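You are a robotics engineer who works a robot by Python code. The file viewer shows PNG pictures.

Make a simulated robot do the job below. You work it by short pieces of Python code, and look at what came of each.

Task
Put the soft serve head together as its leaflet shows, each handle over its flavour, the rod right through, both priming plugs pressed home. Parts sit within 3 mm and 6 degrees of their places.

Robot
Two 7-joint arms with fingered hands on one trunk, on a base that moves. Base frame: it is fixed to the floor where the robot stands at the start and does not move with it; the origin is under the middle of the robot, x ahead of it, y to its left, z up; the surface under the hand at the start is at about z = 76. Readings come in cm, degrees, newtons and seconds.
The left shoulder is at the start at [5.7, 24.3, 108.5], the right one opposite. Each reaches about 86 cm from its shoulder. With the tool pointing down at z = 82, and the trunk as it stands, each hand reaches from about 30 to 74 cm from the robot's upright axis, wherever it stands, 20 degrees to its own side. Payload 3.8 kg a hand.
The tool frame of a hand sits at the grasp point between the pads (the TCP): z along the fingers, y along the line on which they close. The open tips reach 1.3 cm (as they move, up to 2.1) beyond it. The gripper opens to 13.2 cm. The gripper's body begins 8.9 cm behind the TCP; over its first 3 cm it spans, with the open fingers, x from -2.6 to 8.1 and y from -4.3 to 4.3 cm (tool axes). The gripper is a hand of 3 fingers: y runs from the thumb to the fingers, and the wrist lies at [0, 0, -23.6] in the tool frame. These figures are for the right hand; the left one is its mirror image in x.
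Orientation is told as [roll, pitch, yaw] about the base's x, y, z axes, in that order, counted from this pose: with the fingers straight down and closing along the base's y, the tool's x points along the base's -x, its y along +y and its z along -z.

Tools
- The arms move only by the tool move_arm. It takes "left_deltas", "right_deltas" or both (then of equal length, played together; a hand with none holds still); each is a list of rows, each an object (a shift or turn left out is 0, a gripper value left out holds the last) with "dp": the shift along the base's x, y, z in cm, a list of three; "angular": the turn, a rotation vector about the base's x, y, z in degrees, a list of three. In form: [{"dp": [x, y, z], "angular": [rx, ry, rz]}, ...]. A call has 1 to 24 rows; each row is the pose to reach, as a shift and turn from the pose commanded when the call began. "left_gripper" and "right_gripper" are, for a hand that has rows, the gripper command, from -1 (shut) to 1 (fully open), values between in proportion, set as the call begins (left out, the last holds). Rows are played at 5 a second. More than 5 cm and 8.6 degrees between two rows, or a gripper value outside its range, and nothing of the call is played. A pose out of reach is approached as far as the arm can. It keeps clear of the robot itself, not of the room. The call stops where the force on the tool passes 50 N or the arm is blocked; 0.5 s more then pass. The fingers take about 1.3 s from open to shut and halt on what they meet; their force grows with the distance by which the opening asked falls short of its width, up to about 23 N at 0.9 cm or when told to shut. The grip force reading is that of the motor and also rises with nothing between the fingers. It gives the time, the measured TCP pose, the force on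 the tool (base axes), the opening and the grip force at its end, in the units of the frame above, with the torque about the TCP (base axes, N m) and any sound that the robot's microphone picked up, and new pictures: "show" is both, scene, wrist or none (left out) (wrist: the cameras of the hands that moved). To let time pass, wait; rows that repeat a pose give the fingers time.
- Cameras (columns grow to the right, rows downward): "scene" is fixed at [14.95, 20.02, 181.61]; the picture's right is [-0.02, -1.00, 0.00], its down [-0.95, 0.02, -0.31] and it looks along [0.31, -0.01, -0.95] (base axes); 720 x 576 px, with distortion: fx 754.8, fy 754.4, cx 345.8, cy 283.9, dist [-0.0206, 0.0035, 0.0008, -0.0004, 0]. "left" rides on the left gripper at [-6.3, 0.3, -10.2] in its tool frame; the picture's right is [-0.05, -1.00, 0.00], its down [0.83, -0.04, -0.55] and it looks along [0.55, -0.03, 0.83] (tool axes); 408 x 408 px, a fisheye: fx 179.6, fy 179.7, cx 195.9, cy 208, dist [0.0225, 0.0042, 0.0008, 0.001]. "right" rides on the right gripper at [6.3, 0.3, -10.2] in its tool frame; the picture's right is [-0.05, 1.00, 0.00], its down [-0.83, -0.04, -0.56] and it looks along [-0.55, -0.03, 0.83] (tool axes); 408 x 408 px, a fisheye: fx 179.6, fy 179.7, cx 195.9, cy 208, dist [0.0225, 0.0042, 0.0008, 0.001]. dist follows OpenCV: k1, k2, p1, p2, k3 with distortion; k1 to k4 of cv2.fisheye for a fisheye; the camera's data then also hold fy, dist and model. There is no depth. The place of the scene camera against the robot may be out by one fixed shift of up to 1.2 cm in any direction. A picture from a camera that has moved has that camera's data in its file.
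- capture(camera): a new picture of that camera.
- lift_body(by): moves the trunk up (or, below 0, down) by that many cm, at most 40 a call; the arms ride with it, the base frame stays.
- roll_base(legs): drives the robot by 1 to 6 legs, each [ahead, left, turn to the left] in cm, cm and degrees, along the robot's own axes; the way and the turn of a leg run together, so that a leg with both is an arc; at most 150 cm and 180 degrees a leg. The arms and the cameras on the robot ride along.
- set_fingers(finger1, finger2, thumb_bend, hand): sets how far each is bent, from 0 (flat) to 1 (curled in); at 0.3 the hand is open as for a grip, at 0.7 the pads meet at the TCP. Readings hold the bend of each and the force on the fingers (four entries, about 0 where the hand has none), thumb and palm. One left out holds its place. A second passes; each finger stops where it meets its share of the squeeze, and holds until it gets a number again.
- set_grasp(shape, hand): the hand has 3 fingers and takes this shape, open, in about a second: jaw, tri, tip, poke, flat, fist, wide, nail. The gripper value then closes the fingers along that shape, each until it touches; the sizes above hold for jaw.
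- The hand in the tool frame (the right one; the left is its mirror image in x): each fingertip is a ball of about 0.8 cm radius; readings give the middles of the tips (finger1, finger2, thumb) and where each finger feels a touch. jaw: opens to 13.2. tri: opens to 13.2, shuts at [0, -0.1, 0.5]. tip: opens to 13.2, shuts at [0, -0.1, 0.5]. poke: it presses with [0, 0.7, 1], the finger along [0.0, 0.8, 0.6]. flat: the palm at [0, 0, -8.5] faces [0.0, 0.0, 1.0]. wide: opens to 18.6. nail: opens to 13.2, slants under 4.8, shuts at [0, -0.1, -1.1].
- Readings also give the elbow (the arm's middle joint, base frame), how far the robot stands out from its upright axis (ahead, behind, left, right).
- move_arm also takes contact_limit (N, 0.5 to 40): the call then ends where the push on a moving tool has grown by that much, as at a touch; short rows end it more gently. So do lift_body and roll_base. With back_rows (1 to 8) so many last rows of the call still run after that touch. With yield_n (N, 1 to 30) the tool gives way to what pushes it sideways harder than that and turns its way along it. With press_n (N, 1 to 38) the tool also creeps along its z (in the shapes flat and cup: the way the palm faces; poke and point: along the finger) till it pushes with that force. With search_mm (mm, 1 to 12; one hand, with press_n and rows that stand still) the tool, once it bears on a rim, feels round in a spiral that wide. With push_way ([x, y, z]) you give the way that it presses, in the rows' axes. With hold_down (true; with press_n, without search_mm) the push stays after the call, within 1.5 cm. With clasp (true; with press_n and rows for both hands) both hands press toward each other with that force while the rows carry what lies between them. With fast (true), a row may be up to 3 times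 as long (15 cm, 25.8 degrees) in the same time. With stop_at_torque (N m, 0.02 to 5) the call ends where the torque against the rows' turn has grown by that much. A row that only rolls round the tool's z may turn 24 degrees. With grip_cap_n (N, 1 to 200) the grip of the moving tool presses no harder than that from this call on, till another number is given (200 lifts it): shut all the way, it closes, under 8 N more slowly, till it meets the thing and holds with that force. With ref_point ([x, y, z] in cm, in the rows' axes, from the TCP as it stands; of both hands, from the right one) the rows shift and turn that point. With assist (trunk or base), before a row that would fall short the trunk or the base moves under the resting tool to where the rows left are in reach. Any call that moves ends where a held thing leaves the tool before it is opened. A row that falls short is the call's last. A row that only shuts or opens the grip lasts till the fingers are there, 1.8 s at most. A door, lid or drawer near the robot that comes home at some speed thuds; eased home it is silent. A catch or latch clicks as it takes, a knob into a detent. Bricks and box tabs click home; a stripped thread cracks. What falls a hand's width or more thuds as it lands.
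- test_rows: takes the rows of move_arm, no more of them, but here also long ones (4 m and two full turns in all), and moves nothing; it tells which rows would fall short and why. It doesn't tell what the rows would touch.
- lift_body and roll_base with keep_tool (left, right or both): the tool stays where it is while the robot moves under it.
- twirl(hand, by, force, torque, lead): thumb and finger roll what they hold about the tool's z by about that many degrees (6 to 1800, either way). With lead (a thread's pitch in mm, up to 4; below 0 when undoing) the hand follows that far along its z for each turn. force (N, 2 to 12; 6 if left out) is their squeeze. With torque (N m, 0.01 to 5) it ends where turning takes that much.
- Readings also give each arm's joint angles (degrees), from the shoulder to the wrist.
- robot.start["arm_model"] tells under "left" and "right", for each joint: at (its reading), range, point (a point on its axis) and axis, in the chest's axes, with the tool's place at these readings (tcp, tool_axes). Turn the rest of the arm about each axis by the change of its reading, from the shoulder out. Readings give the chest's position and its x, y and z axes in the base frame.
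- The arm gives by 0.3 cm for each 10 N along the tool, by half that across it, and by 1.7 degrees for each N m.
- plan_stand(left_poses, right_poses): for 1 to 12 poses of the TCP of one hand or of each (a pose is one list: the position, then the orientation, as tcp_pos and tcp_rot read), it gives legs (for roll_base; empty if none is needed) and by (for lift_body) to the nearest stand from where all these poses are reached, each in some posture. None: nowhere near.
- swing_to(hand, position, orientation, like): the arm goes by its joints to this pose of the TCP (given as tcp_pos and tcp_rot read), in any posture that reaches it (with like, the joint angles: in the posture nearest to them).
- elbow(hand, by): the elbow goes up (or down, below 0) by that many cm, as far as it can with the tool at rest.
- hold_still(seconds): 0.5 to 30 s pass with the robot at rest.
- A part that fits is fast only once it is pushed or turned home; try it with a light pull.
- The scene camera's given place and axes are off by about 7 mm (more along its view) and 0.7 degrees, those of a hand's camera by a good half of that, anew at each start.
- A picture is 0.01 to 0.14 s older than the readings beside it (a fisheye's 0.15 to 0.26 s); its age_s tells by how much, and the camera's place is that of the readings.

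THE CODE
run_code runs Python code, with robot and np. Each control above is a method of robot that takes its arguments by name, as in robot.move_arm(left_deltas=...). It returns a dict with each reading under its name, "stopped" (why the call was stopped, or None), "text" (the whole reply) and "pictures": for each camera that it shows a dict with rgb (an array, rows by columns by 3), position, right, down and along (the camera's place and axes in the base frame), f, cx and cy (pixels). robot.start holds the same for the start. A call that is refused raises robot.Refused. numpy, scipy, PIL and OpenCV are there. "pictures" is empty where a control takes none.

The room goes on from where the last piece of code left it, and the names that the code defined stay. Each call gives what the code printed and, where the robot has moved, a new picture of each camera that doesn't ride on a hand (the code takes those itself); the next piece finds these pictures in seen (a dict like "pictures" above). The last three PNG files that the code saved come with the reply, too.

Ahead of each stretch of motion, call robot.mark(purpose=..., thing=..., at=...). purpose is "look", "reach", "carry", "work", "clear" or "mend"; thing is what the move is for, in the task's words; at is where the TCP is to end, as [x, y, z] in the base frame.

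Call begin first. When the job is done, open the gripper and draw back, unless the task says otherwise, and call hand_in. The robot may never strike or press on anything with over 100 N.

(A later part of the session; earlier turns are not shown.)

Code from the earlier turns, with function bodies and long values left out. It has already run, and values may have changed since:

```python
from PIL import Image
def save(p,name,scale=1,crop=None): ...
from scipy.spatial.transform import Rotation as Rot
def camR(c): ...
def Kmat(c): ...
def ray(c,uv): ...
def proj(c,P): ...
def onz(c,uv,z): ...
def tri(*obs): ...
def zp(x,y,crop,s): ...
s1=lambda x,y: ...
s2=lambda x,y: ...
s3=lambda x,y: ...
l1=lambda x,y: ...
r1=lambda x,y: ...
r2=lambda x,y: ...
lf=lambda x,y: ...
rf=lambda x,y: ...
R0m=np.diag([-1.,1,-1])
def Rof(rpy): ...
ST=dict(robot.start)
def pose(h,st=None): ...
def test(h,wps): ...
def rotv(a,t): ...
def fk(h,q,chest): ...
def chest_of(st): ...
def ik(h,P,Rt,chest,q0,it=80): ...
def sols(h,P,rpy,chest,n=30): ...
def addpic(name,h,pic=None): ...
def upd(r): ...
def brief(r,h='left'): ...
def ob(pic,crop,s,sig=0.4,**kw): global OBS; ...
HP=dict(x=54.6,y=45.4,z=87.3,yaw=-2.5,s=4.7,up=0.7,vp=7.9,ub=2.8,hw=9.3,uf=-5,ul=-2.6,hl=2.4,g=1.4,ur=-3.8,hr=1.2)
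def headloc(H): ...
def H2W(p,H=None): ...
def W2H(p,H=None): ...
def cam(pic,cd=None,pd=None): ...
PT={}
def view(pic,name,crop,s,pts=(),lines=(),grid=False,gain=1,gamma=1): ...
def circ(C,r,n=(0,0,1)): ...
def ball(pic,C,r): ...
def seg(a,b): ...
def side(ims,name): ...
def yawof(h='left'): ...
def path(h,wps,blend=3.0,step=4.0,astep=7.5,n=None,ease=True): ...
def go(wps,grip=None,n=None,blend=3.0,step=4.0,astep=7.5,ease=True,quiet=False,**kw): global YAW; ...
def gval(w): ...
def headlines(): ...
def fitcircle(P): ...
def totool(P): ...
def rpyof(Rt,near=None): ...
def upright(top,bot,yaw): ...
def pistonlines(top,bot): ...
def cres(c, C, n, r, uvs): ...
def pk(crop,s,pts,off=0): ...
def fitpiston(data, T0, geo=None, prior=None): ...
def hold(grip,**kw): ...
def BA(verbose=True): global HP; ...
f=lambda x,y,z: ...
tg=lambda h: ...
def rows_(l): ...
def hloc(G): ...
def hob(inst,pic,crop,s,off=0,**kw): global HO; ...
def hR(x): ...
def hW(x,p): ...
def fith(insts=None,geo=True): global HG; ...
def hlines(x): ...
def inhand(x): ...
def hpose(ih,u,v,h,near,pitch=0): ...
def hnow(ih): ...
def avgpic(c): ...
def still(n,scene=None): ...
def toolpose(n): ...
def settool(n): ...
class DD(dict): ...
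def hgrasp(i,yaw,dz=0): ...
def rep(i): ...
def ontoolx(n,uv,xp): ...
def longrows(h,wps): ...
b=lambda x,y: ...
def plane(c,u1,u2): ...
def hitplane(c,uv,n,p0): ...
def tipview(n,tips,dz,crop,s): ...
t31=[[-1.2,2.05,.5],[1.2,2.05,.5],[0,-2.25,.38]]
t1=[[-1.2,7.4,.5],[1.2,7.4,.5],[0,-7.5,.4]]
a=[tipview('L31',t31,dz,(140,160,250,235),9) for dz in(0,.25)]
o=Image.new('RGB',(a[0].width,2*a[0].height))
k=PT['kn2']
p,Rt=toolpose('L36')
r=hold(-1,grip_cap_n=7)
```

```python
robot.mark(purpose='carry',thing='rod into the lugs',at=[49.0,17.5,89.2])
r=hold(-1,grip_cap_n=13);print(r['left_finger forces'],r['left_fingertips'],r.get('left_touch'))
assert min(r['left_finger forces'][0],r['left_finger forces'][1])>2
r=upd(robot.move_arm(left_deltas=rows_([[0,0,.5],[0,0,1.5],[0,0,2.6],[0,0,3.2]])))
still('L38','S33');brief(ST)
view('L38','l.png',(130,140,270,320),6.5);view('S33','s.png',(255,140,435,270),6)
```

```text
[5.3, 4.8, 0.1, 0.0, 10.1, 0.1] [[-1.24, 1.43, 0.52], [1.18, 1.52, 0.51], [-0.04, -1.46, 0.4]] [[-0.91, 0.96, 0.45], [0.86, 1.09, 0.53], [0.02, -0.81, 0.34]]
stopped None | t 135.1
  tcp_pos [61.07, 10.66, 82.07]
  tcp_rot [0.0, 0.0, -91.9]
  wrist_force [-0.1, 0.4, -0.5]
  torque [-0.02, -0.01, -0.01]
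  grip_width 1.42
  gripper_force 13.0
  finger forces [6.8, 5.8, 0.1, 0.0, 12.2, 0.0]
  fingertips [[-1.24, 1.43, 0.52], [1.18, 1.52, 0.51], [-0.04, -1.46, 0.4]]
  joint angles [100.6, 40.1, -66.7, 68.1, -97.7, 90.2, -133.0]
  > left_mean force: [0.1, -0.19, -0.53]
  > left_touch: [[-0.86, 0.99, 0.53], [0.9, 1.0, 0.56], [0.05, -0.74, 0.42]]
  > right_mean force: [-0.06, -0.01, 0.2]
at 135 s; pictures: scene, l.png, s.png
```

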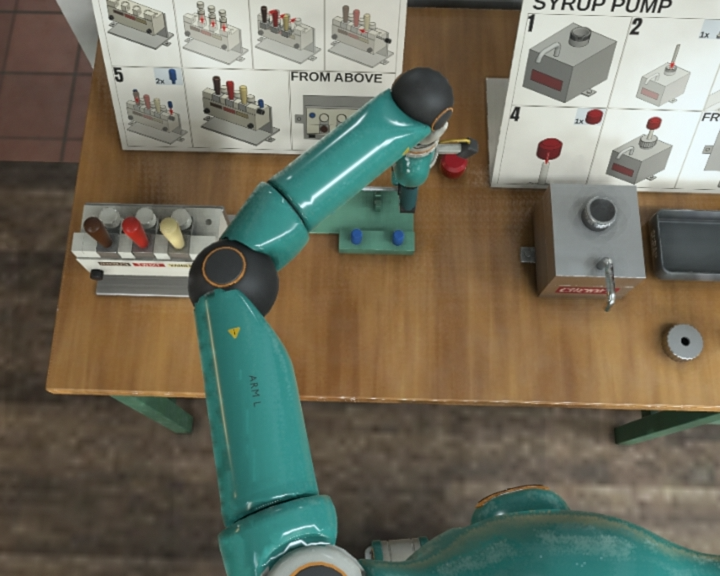

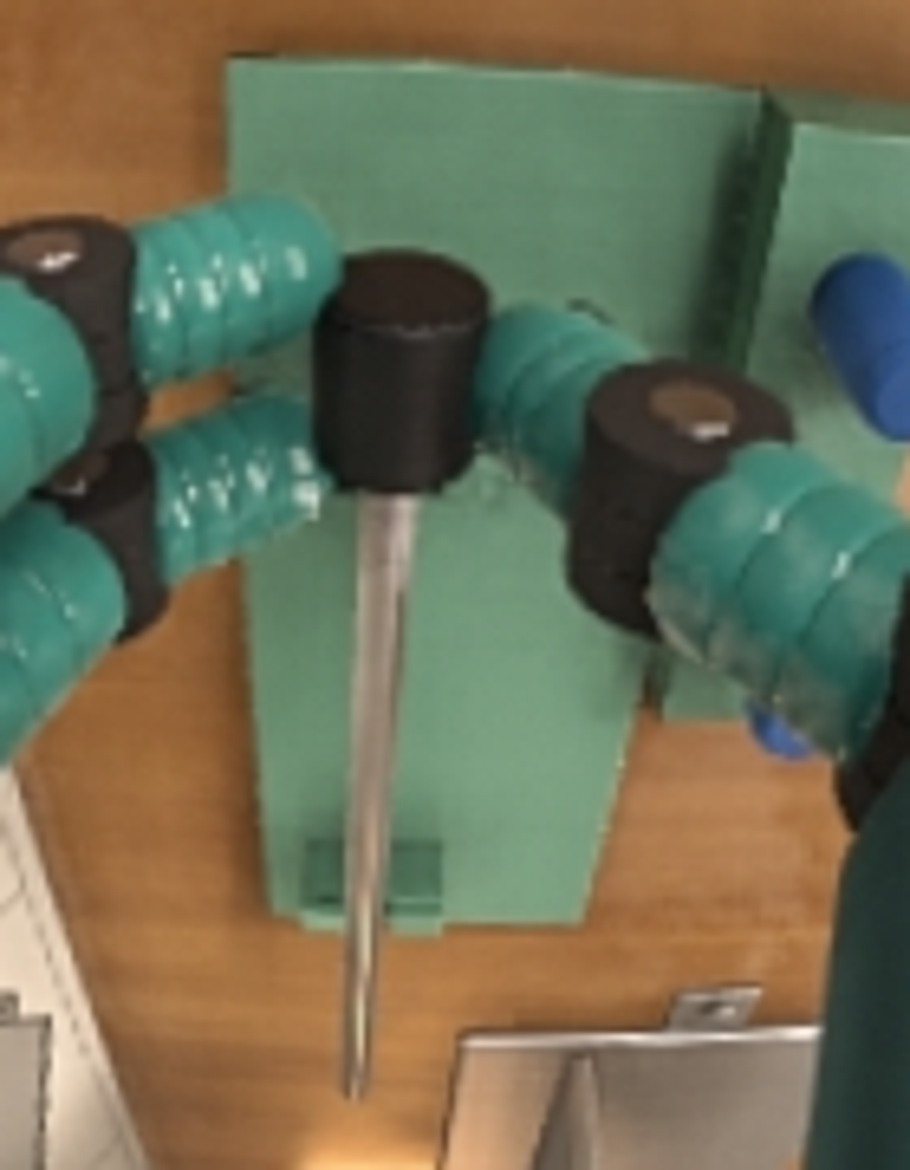

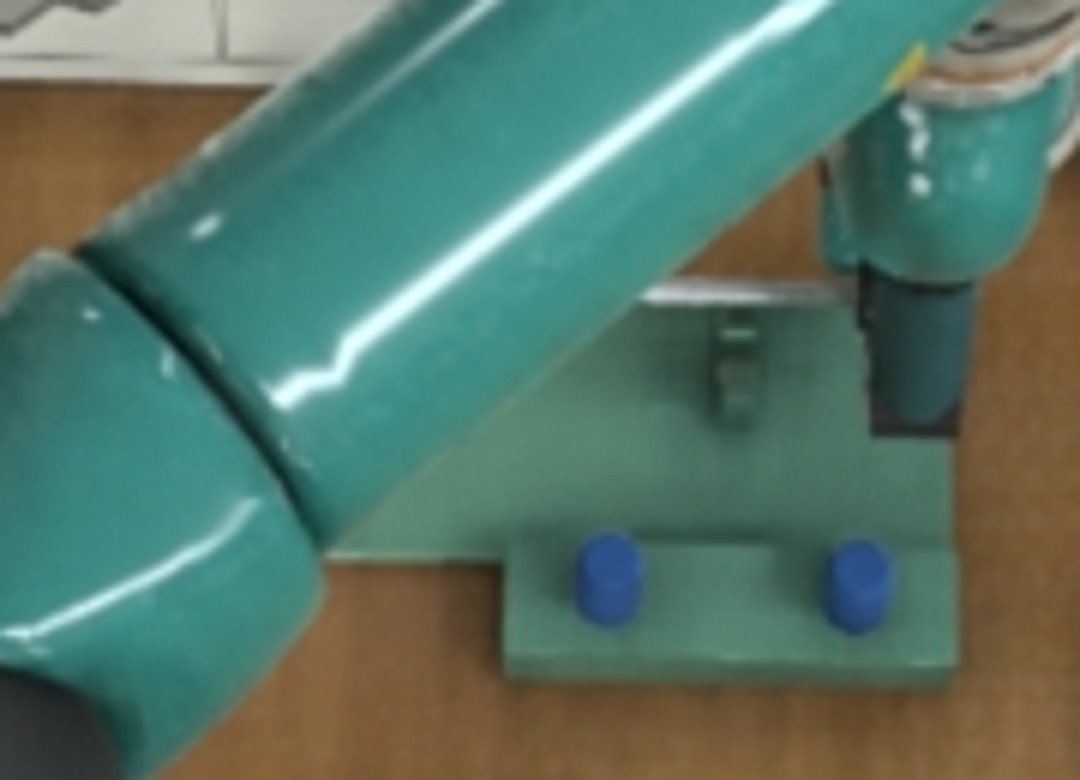

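```python
LR=np.linalg.norm(PT['rodtip']-PT['knob']);print('knob centre to tip',LR)
def intool(n,uv):
    c=cam(n);p,Rt=toolpose(n);return (c['position']-p)@Rt,ray(c,uv)@Rt
def tipfrom(n,uv,K,L):
    o,d=intool(n,uv);b=(o-K)@d;t=-b+np.sqrt(b*b-((o-K)@(o-K)-L*L));return o+t*d
def atz(n,uv,z): o,d=intool(n,uv);return o+d*(z-o[2])/d[2]
z37=toolpose('L37')[0][2]-78.64
K37=atz('L37',zp(399,368,(130,140),6.5),z37);K=atz('L38',zp(398,371,(130,140),6.5),z37)
T37=tipfrom('L37',zp(361,1113,(130,140),6.5),K37,LR);T38=tipfrom('L38',zp(353,1101,(130,140),6.5),K,LR)
print(z37,K37,T37,K,T38)
TB_=z37-T37[2];print('tip bias',TB_)
def rodpose(K,T,v,du=0,dh=0,pitch=0):
    # tool pose with rod along head's v axis, tip at v
    a=(T-K)/np.linalg.norm(T-K);Rb=rotv([0,0,1],np.radians(HP['yaw']-90))@R0m;want=rotv([0,0,1],np.radians(HP['yaw']))@[0,np.cos(np.radians(pitch)),np.sin(np.radians(pitch))]
    Rt=Rot.align_vectors([want],[Rb@a])[0].as_matrix()@Rb
    return H2W([HP['ur']+du,v,HP['hr']+dh])-Rt@T,rpyof(Rt,-92)
T=T38+[0,0,TB_];tgt,e=rodpose(K,T,-HP['hw']-1.0);print(tgt,e)
p,_=pose('left')
wps=[([p[0]-1,p[1],87],e),([tgt[0]+.3,tgt[1]-4,tgt[2]],e),(tgt,e)]
r=go(wps,blend=3,step=3)
still('L39','S34')
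p,Rt=toolpose('L39')
view('L39','l.png',(150,260,240,355),12,[p+Rt@T,H2W([HP['ur'],-HP['hw'],HP['hr']])],headlines());view('L39','l2.png',(150,260,240,355),12);view('S34','s.png',(170,190,370,290),6)
```

```text
knob centre to tip 17.77670657718433
0.2514741606013189 [0.05 0.15 0.25] [17.82  0.42  0.16] [0.09 0.16 0.25] [17.86  0.6   0.45]
tip bias 0.09588970092132776
[49.06 17.35 89.18] [  0.01   0.94 -90.7 ]
stopped None | t 137.3
  tcp_pos [49.08, 17.39, 89.21]
  tcp_rot [0.1, 1.0, -91.0]
  wrist_force [-0.5, -0.2, -0.1]
  torque [-0.01, 0.0, 0.02]
  grip_width 1.42
  gripper_force 12.9
  finger forces [6.8, 5.9, 0.0, 0.0, 12.2, 0.0]
  fingertips [[-1.24, 1.43, 0.52], [1.18, 1.52, 0.51], [-0.07, -1.41, 0.33]]
  joint angles [97.2, 63.2, -59.9, 107.4, -89.5, 97.0, -115.2]
  > left_touch: [[-1.04, 1.02, 0.56], [0.84, 1.0, 0.47], [0.0, -0.84, 0.37]]
  > left joints allow a turn about the tool's z of: [50.0, -280.0]
at 138 s; pictures: scene, l.png, l2.png, s.png
```

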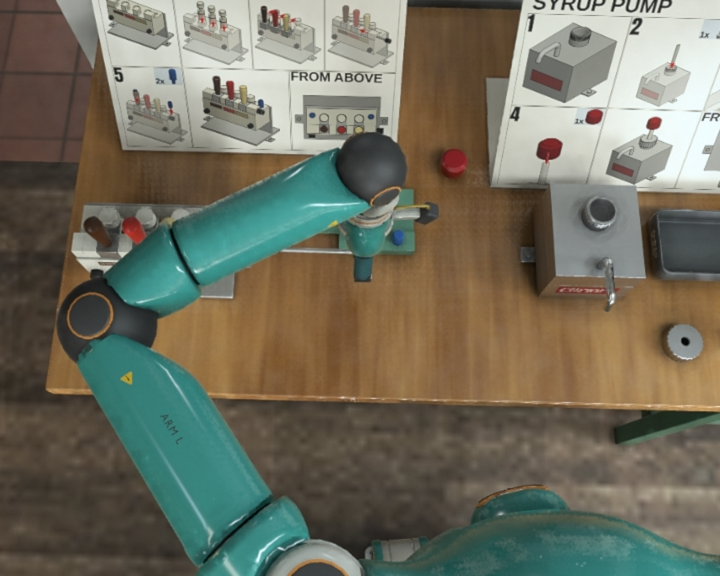

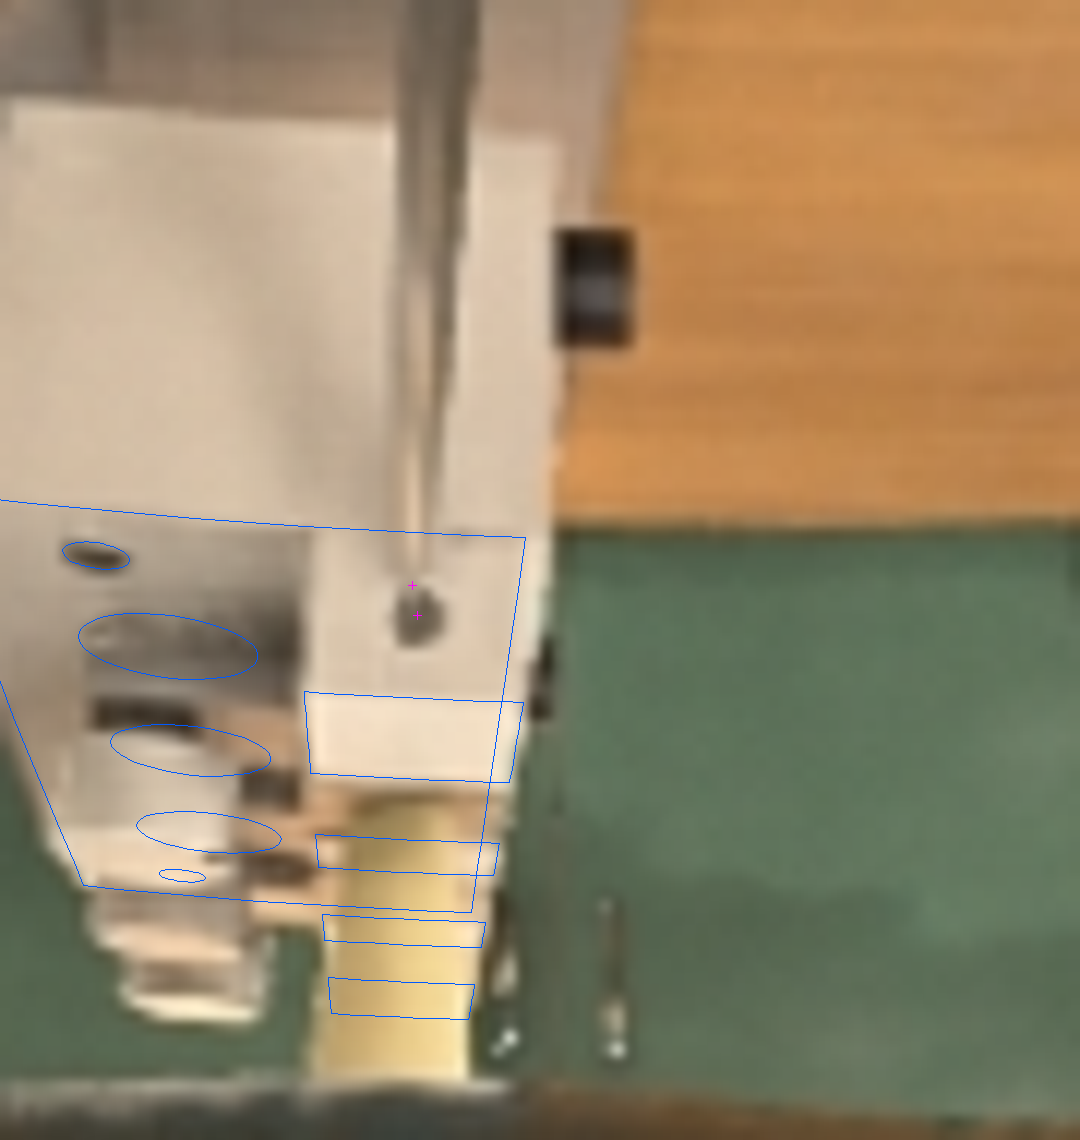

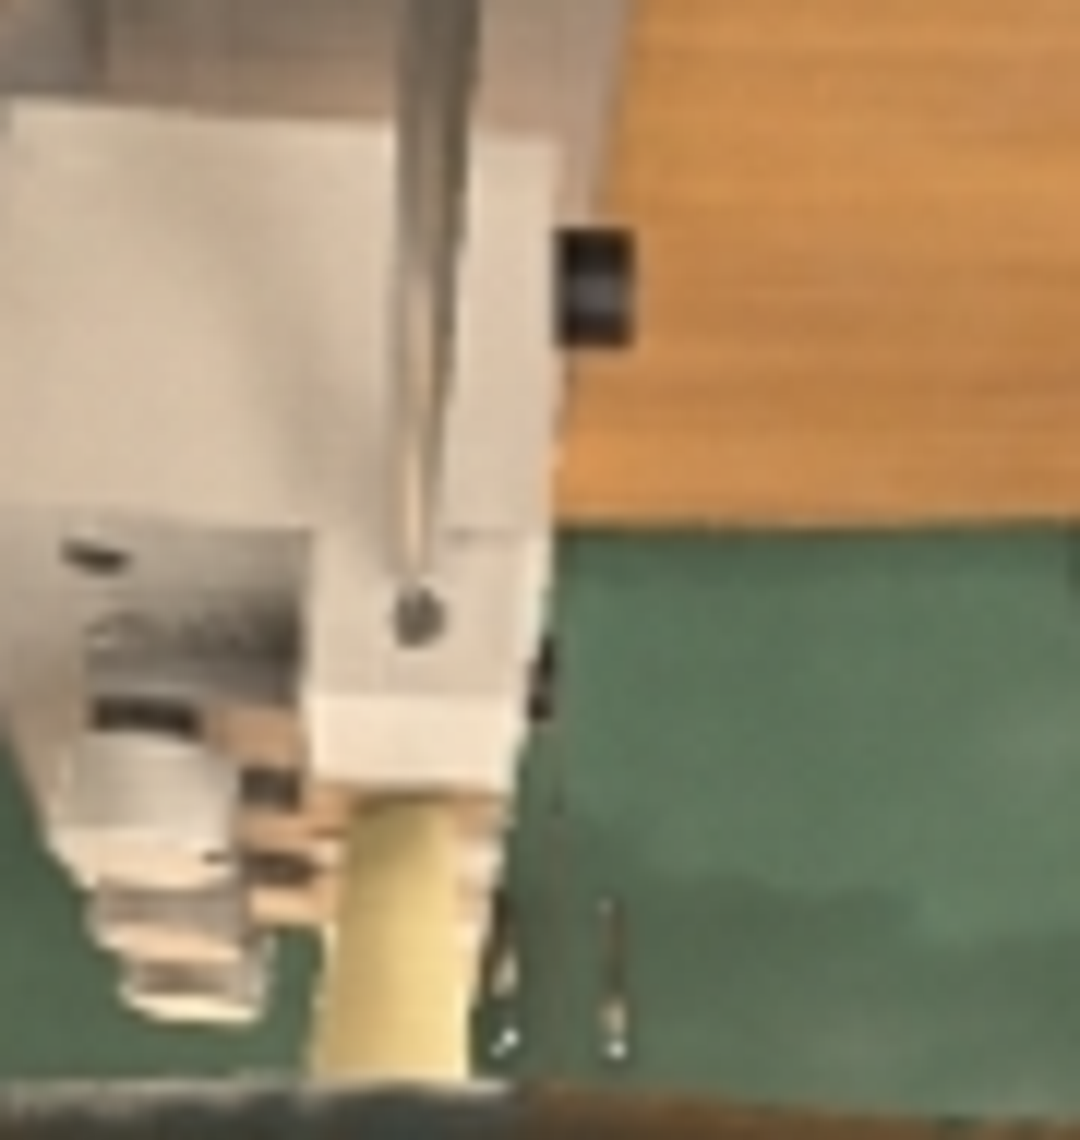

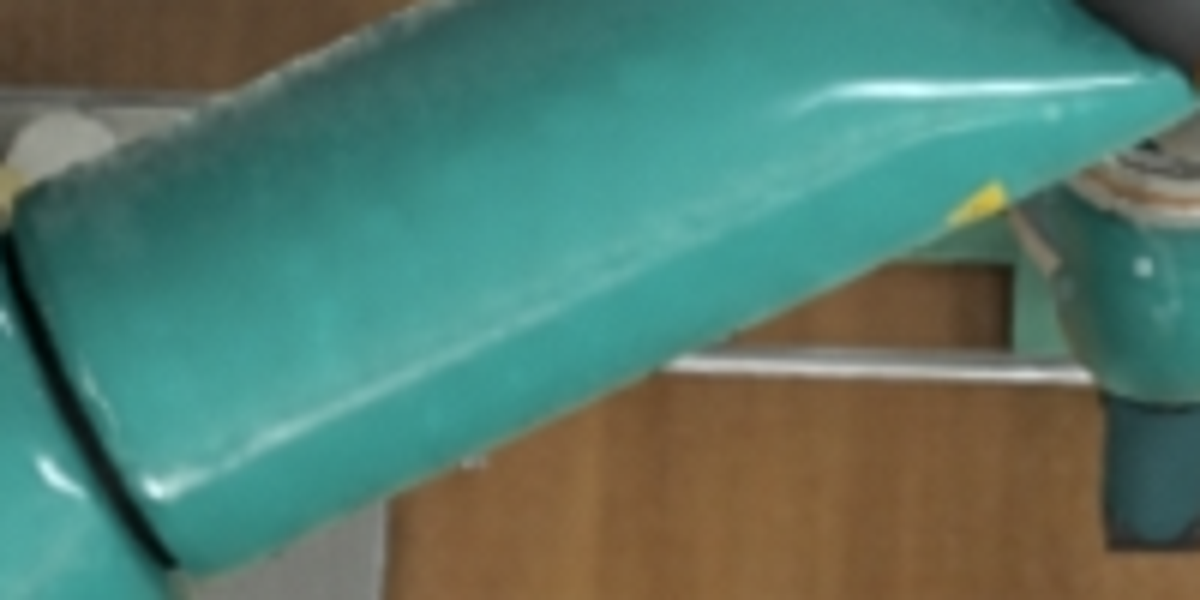

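```python
ob('L39',(150,260),12,.3,r3R=(418,617),pr=(96,556),l3BR=(303,692),l3FR=(524,702),l3BL=(314,778),l3FL=(508,787))
BA(False);settool('L39')
view('L39','l.png',(165,165,225,330),7)
p,Rt=toolpose('L39');Tn=tipfrom('L39',zp(410,586,(150,260),12),K,LR)+[0,0,TB_];print(Tn,T,'tip in head',W2H(p+Rt@Tn),'knob',W2H(p+Rt@K))
# scene check: rod line seen from above
cS=cam('S34')
for uv in[(700,361),(900,367),(1080,374)]: print(W2H(onz(cS,zp(*uv,(170,190),6),HP['z']+HP['hr'])))
```

```text
{'x': 53.67, 'y': 45.24, 'z': 87.82, 'yaw': -2.12, 's': 4.6, 'up': 0.69, 'vp': 7.71, 'ub': 2.69, 'hw': 9.17, 'uf': -4.68, 'ul': -2.15, 'hl': 2.19, 'g': 1.43, 'ur': -3.42, 'hr': 1.11} sd [0.03 0.02 0.13 0.07]
[ 0.26  0.17  0.18 -0.31 -0.21  0.11] [0.03 0.08 0.11 0.07 0.06 0.06] [-0.03 -0.02  0.69 -0.27  0.06 -0.52]
tool by picture [49.03 17.36 89.17] [  0.01   1.02 -91.03] read [49.09, 17.37, 89.2] [0.0, 1.0, -91.0]
[17.86  0.63  0.63] [17.86  0.6   0.54] tip in head [ -3.31 -10.17   1.03] knob [ -3.45 -27.94   1.1 ]
[ -3.46 -18.38   1.11]
[ -3.49 -22.72   1.11]
[ -3.55 -26.62   1.11]
at 138 s; pictures: l.png
```

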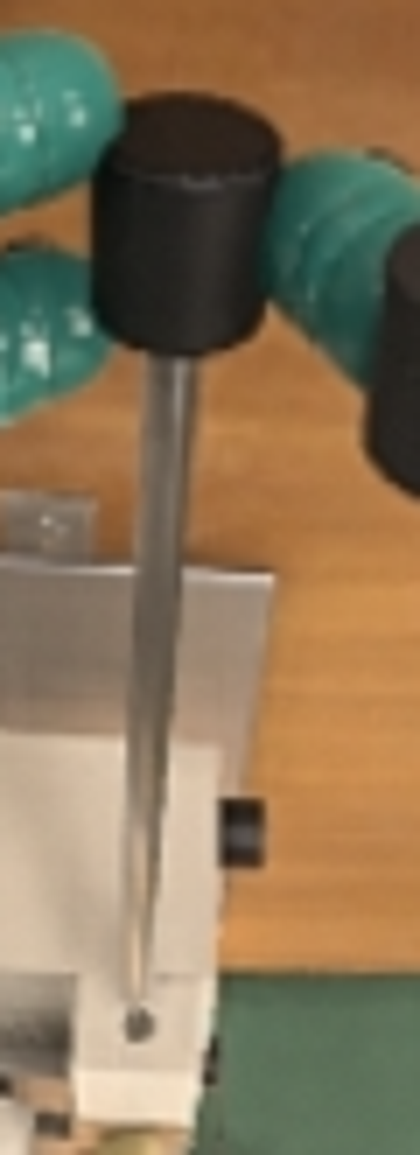

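```python
T=Tn
robot.mark(purpose='work',thing='rod through lugs and handles',at=[float(v) for v in rodpose(K,T,6.6)[0]])
wps=[rodpose(K,T,-9.7),rodpose(K,T,-7.0)];print(wps)
r=go(wps,blend=.1,step=.45,astep=1,contact_limit=2.5)
still('L40','S35');p,Rt=toolpose('L40');print('tip by pose',W2H(p+Rt@T),ST.get('left_mean force'))
view('L40','l.png',(165,165,225,330),7,[p+Rt@T,H2W([HP['ur'],-HP['hw'],HP['hr']])])
```

```text
[(array([49.07, 17.82, 89.18]), array([  0.02,   1.23, -90.61])), (array([49.17, 20.52, 89.18]), array([  0.02,   1.23, -90.61]))]
stopped None | t 140.2
  tcp_pos [49.18, 20.44, 89.17]
  tcp_rot [0.0, 1.0, -90.5]
  wrist_force [0.4, -0.3, -0.4]
  torque [-0.02, -0.01, -0.01]
  grip_width 1.41
  gripper_force 13.5
  finger forces [6.7, 5.7, 0.0, 0.0, 11.9, 0.0]
  fingertips [[-1.24, 1.43, 0.52], [1.18, 1.52, 0.51], [0.03, -1.38, 0.32]]
  joint angles [95.3, 67.7, -58.9, 107.9, -88.9, 96.4, -118.6]
  > left_touch: [[-0.97, 0.95, 0.46], [0.85, 1.0, 0.51], [-0.02, -0.81, 0.45]]
  > left joints allow a turn about the tool's z of: [50.0, -290.0]
tip by pose [-3.47 -7.06  1.03] [0.11, 0.15, -0.37]
at 141 s; pictures: scene, l.png
```

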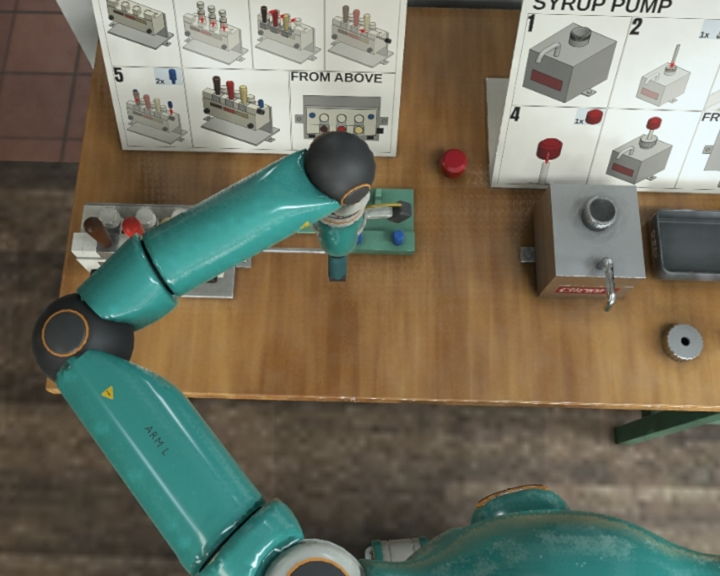

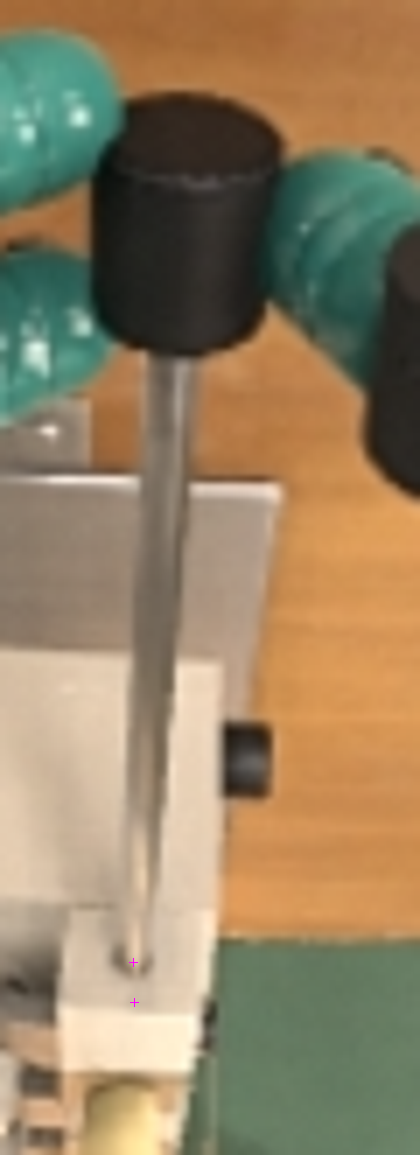

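```python
U=rotv([0,0,1],np.radians(HP['yaw']))
vs=np.r_[.5,np.arange(1.3,13.3,.8),13.5]
r=upd(robot.move_arm(left_deltas=rows_([U@[0,v,0] for v in vs]),contact_limit=5));brief(r)
still('L41','S36');p,Rt=toolpose('L41');print('tip by pose',W2H(p+Rt@T),'knob',W2H(p+Rt@K),ST.get('left_mean force'))
view('L41','l.png',(130,150,270,350),6);view('S36','s.png',(70,180,290,310),5)
```

```text
stopped None | t 146.5
  tcp_pos [49.73, 33.86, 89.39]
  tcp_rot [0.0, 1.0, -90.5]
  wrist_force [-0.6, -1.0, -3.3]
  torque [-0.03, 0.01, 0.03]
  grip_width 1.4
  gripper_force 13.0
  finger forces [6.4, 5.4, 0.0, 0.1, 11.5, 0.0]
  fingertips [[-1.24, 1.43, 0.52], [1.18, 1.52, 0.51], [0.03, -1.38, 0.32]]
  joint angles [86.9, 84.2, -55.3, 103.7, -86.4, 92.2, -139.3]
  > left_touch: [[-0.93, 0.88, 0.43], [0.84, 0.92, 0.47], [-0.01, -0.8, 0.4]]
  > left joints allow a turn about the tool's z of: [30.0, -310.0]
tip by pose [-3.48  6.36  1.16] knob [ -3.45 -11.41   1.23] [-0.26, -0.84, -2.63]
at 147 s; pictures: scene, l.png, s.png
```

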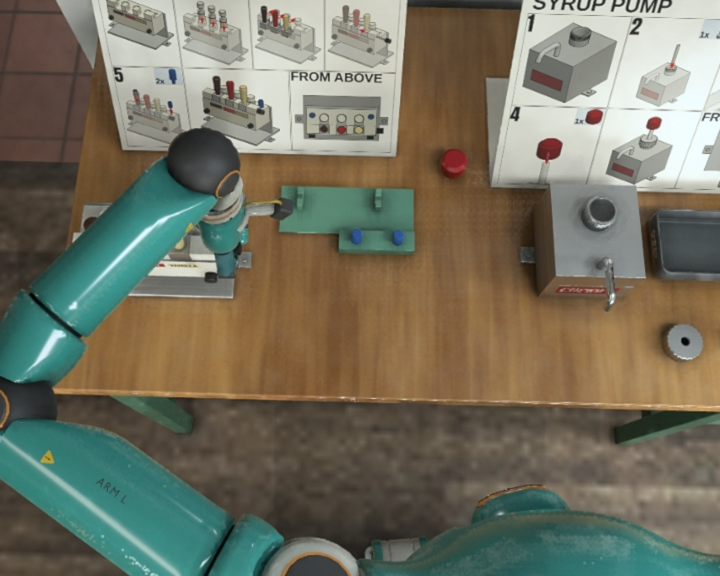

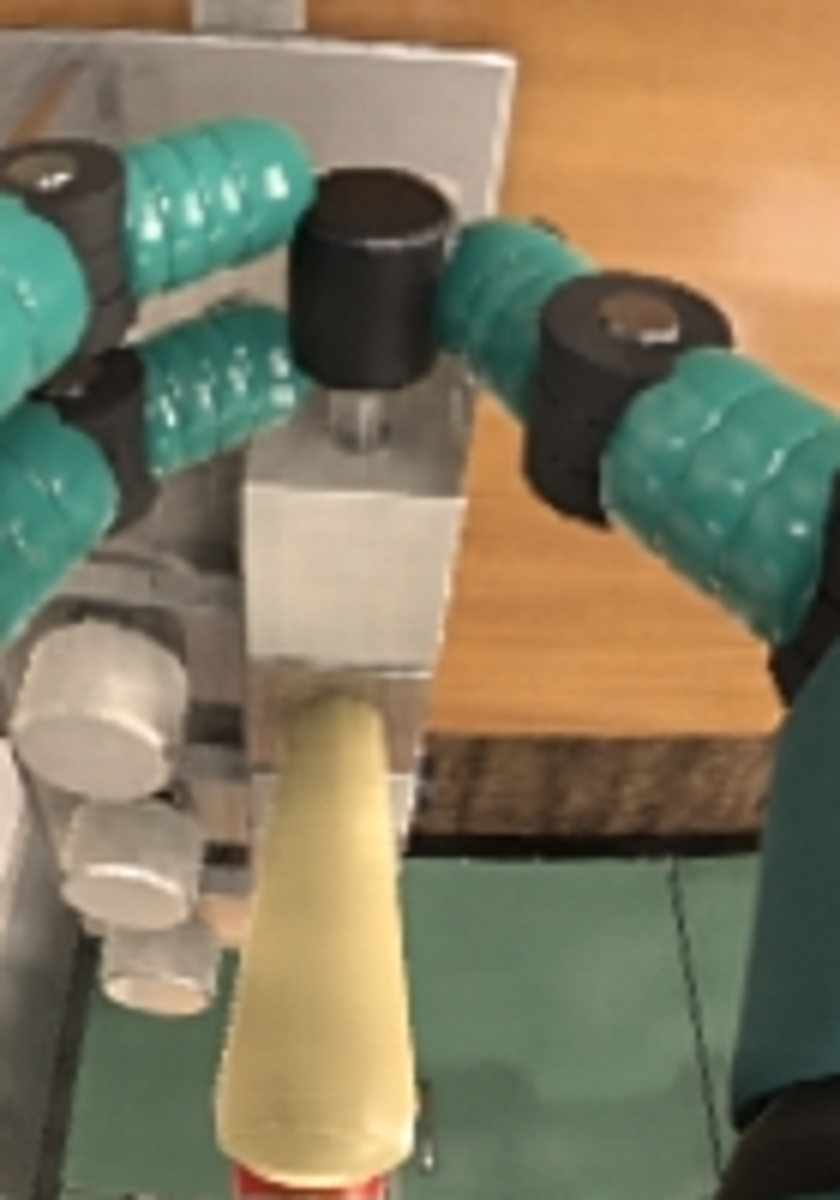

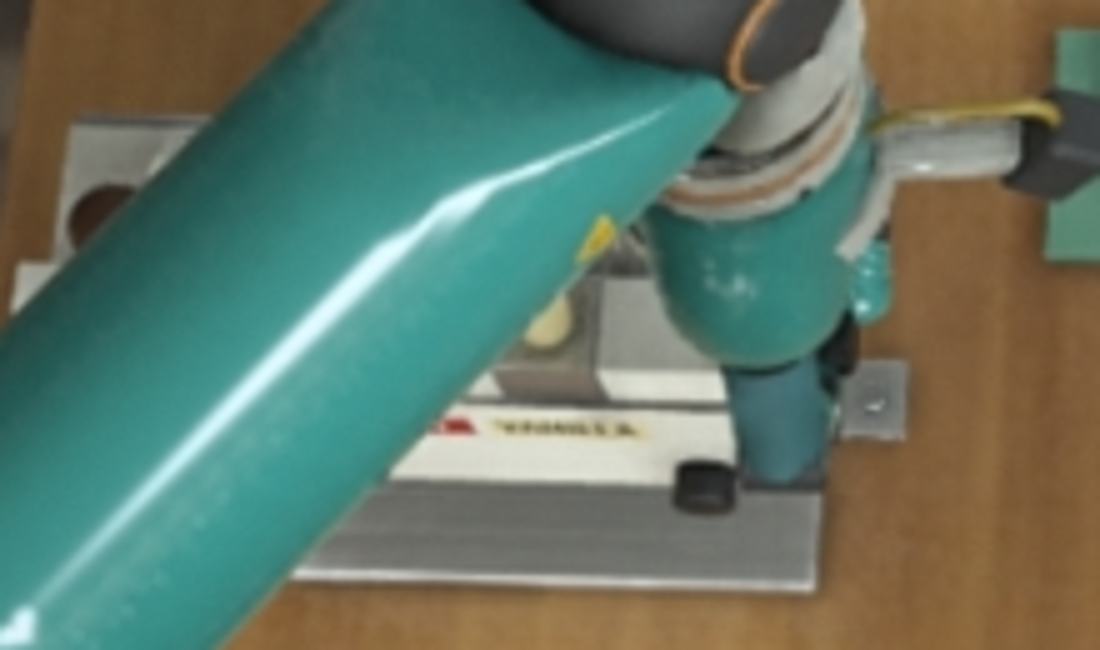

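```python
r=hold(gval(2.8),grip_cap_n=200);print(r['left_fingertips'],r['left_tcp_pos'])
ty=-r['left_fingertips'][2][1]+.1
path_=[[0,-.8,-.1],[.1,-1.7,-.2],[.7,-2.4,-.2],[ty-.6,-2.5,-.2],[ty,-2.4,-.2]]
r=upd(robot.move_arm(left_deltas=rows_([U@d for d in path_]),contact_limit=4));brief(r)
avgpic(addpic('L42','left'));view('L42','l.png',(130,150,290,320),6)
```

```text
[[-1.14, 2.2, 0.44], [1.18, 2.24, 0.49], [0.01, -2.33, 0.4]] [49.73, 33.89, 89.41]
stopped None | t 150.4
  tcp_pos [52.09, 31.62, 89.17]
  tcp_rot [-0.1, 1.0, -90.5]
  wrist_force [0.5, 0.6, 0.4]
  torque [0.0, -0.02, 0.04]
  grip_width 2.77
  gripper_force 0.0
  finger forces [0.1, 0.0, 0.0, 0.0, 0.0, 0.0]
  fingertips [[-1.14, 2.2, 0.44], [1.18, 2.24, 0.49], [0.01, -2.33, 0.4]]
  joint angles [89.5, 78.0, -56.0, 99.1, -88.5, 94.4, -138.0]
  > left joints allow a turn about the tool's z of: [30.0, -310.0]
at 150 s; pictures: scene, l.png
```

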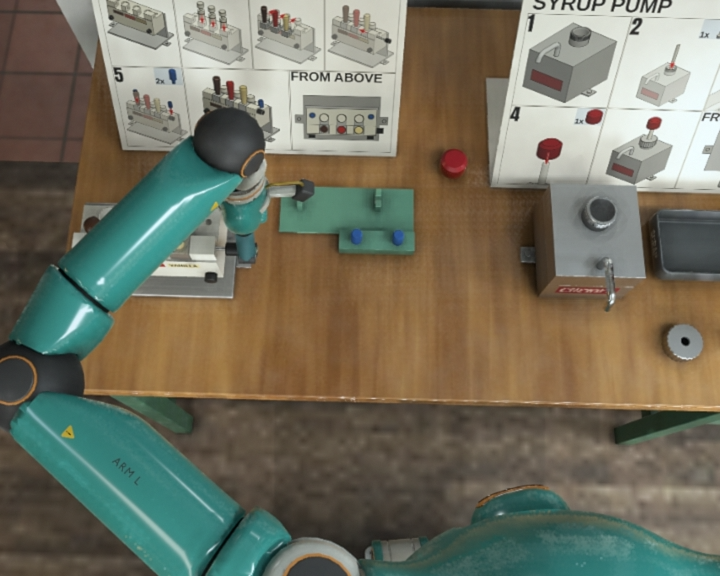

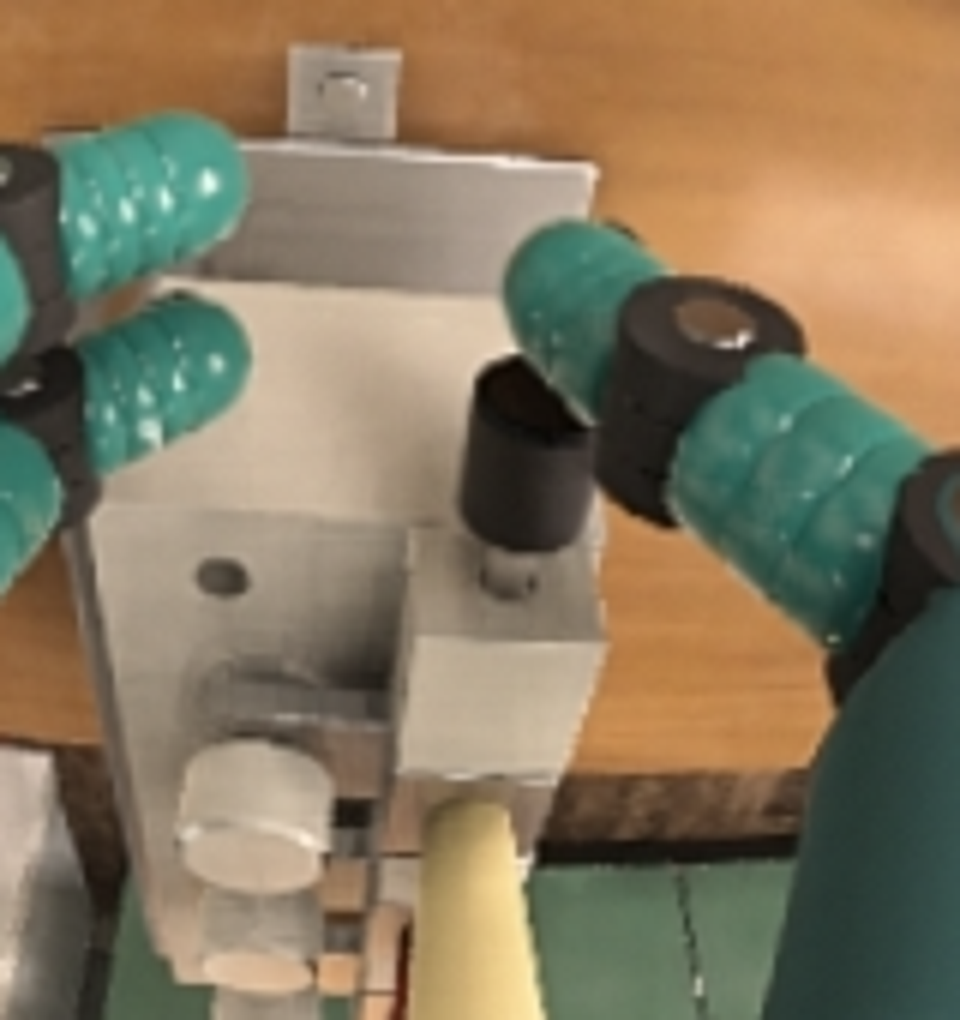

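```python
print(W2H(pose('left')[0]))
r=upd(robot.move_arm(left_deltas=rows_([U@[0,v,0] for v in np.arange(.4,2.7,.32)]),contact_limit=8));brief(r)
still('L43','S37');p,Rt=toolpose('L43');print(W2H(p))
kn=lambda v:circ(H2W([HP['ur'],v,HP['hr']]),.86,U[:,1])
view('L43','l.png',(130,150,290,320),6,[],[kn(-HP['hw']),kn(-HP['hw']-1.9)]);view('S37','s.png',(70,180,290,310),5)
```

```text
[ -1.07 -13.67   1.35]
stopped stopped in row 8 (left hand): the force on the tool changed by as much as was asked; the commanded pose now lies on the row's line, as far along as the tool got | t 152.7
  tcp_pos [52.22, 33.41, 89.18]
  tcp_rot [0.1, 1.1, -90.3]
  wrist_force [0.7, -2.4, -0.6]
  torque [0.01, 0.01, 0.08]
  grip_width 2.79
  gripper_force 0.1
  finger forces [0.0, 0.0, 0.0, 0.0, 2.9, 0.0]
  fingertips [[-1.14, 2.2, 0.44], [1.18, 2.24, 0.49], [0.01, -2.33, 0.4]]
  joint angles [88.4, 79.8, -55.5, 98.0, -88.3, 93.9, -140.8]
  > left_touch: [-, -, [0.68, -2.38, 0.2]]
  > left joints allow a turn about the tool's z of: [30.0, -310.0]
  > stopped in row 8 (left hand): the force on the tool changed by as much as was asked; the commanded pose now lies on the row's line, as far along as the tool got
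[ -1.05 -11.93   1.31]
at 153 s; pictures: scene, l.png, s.png
```

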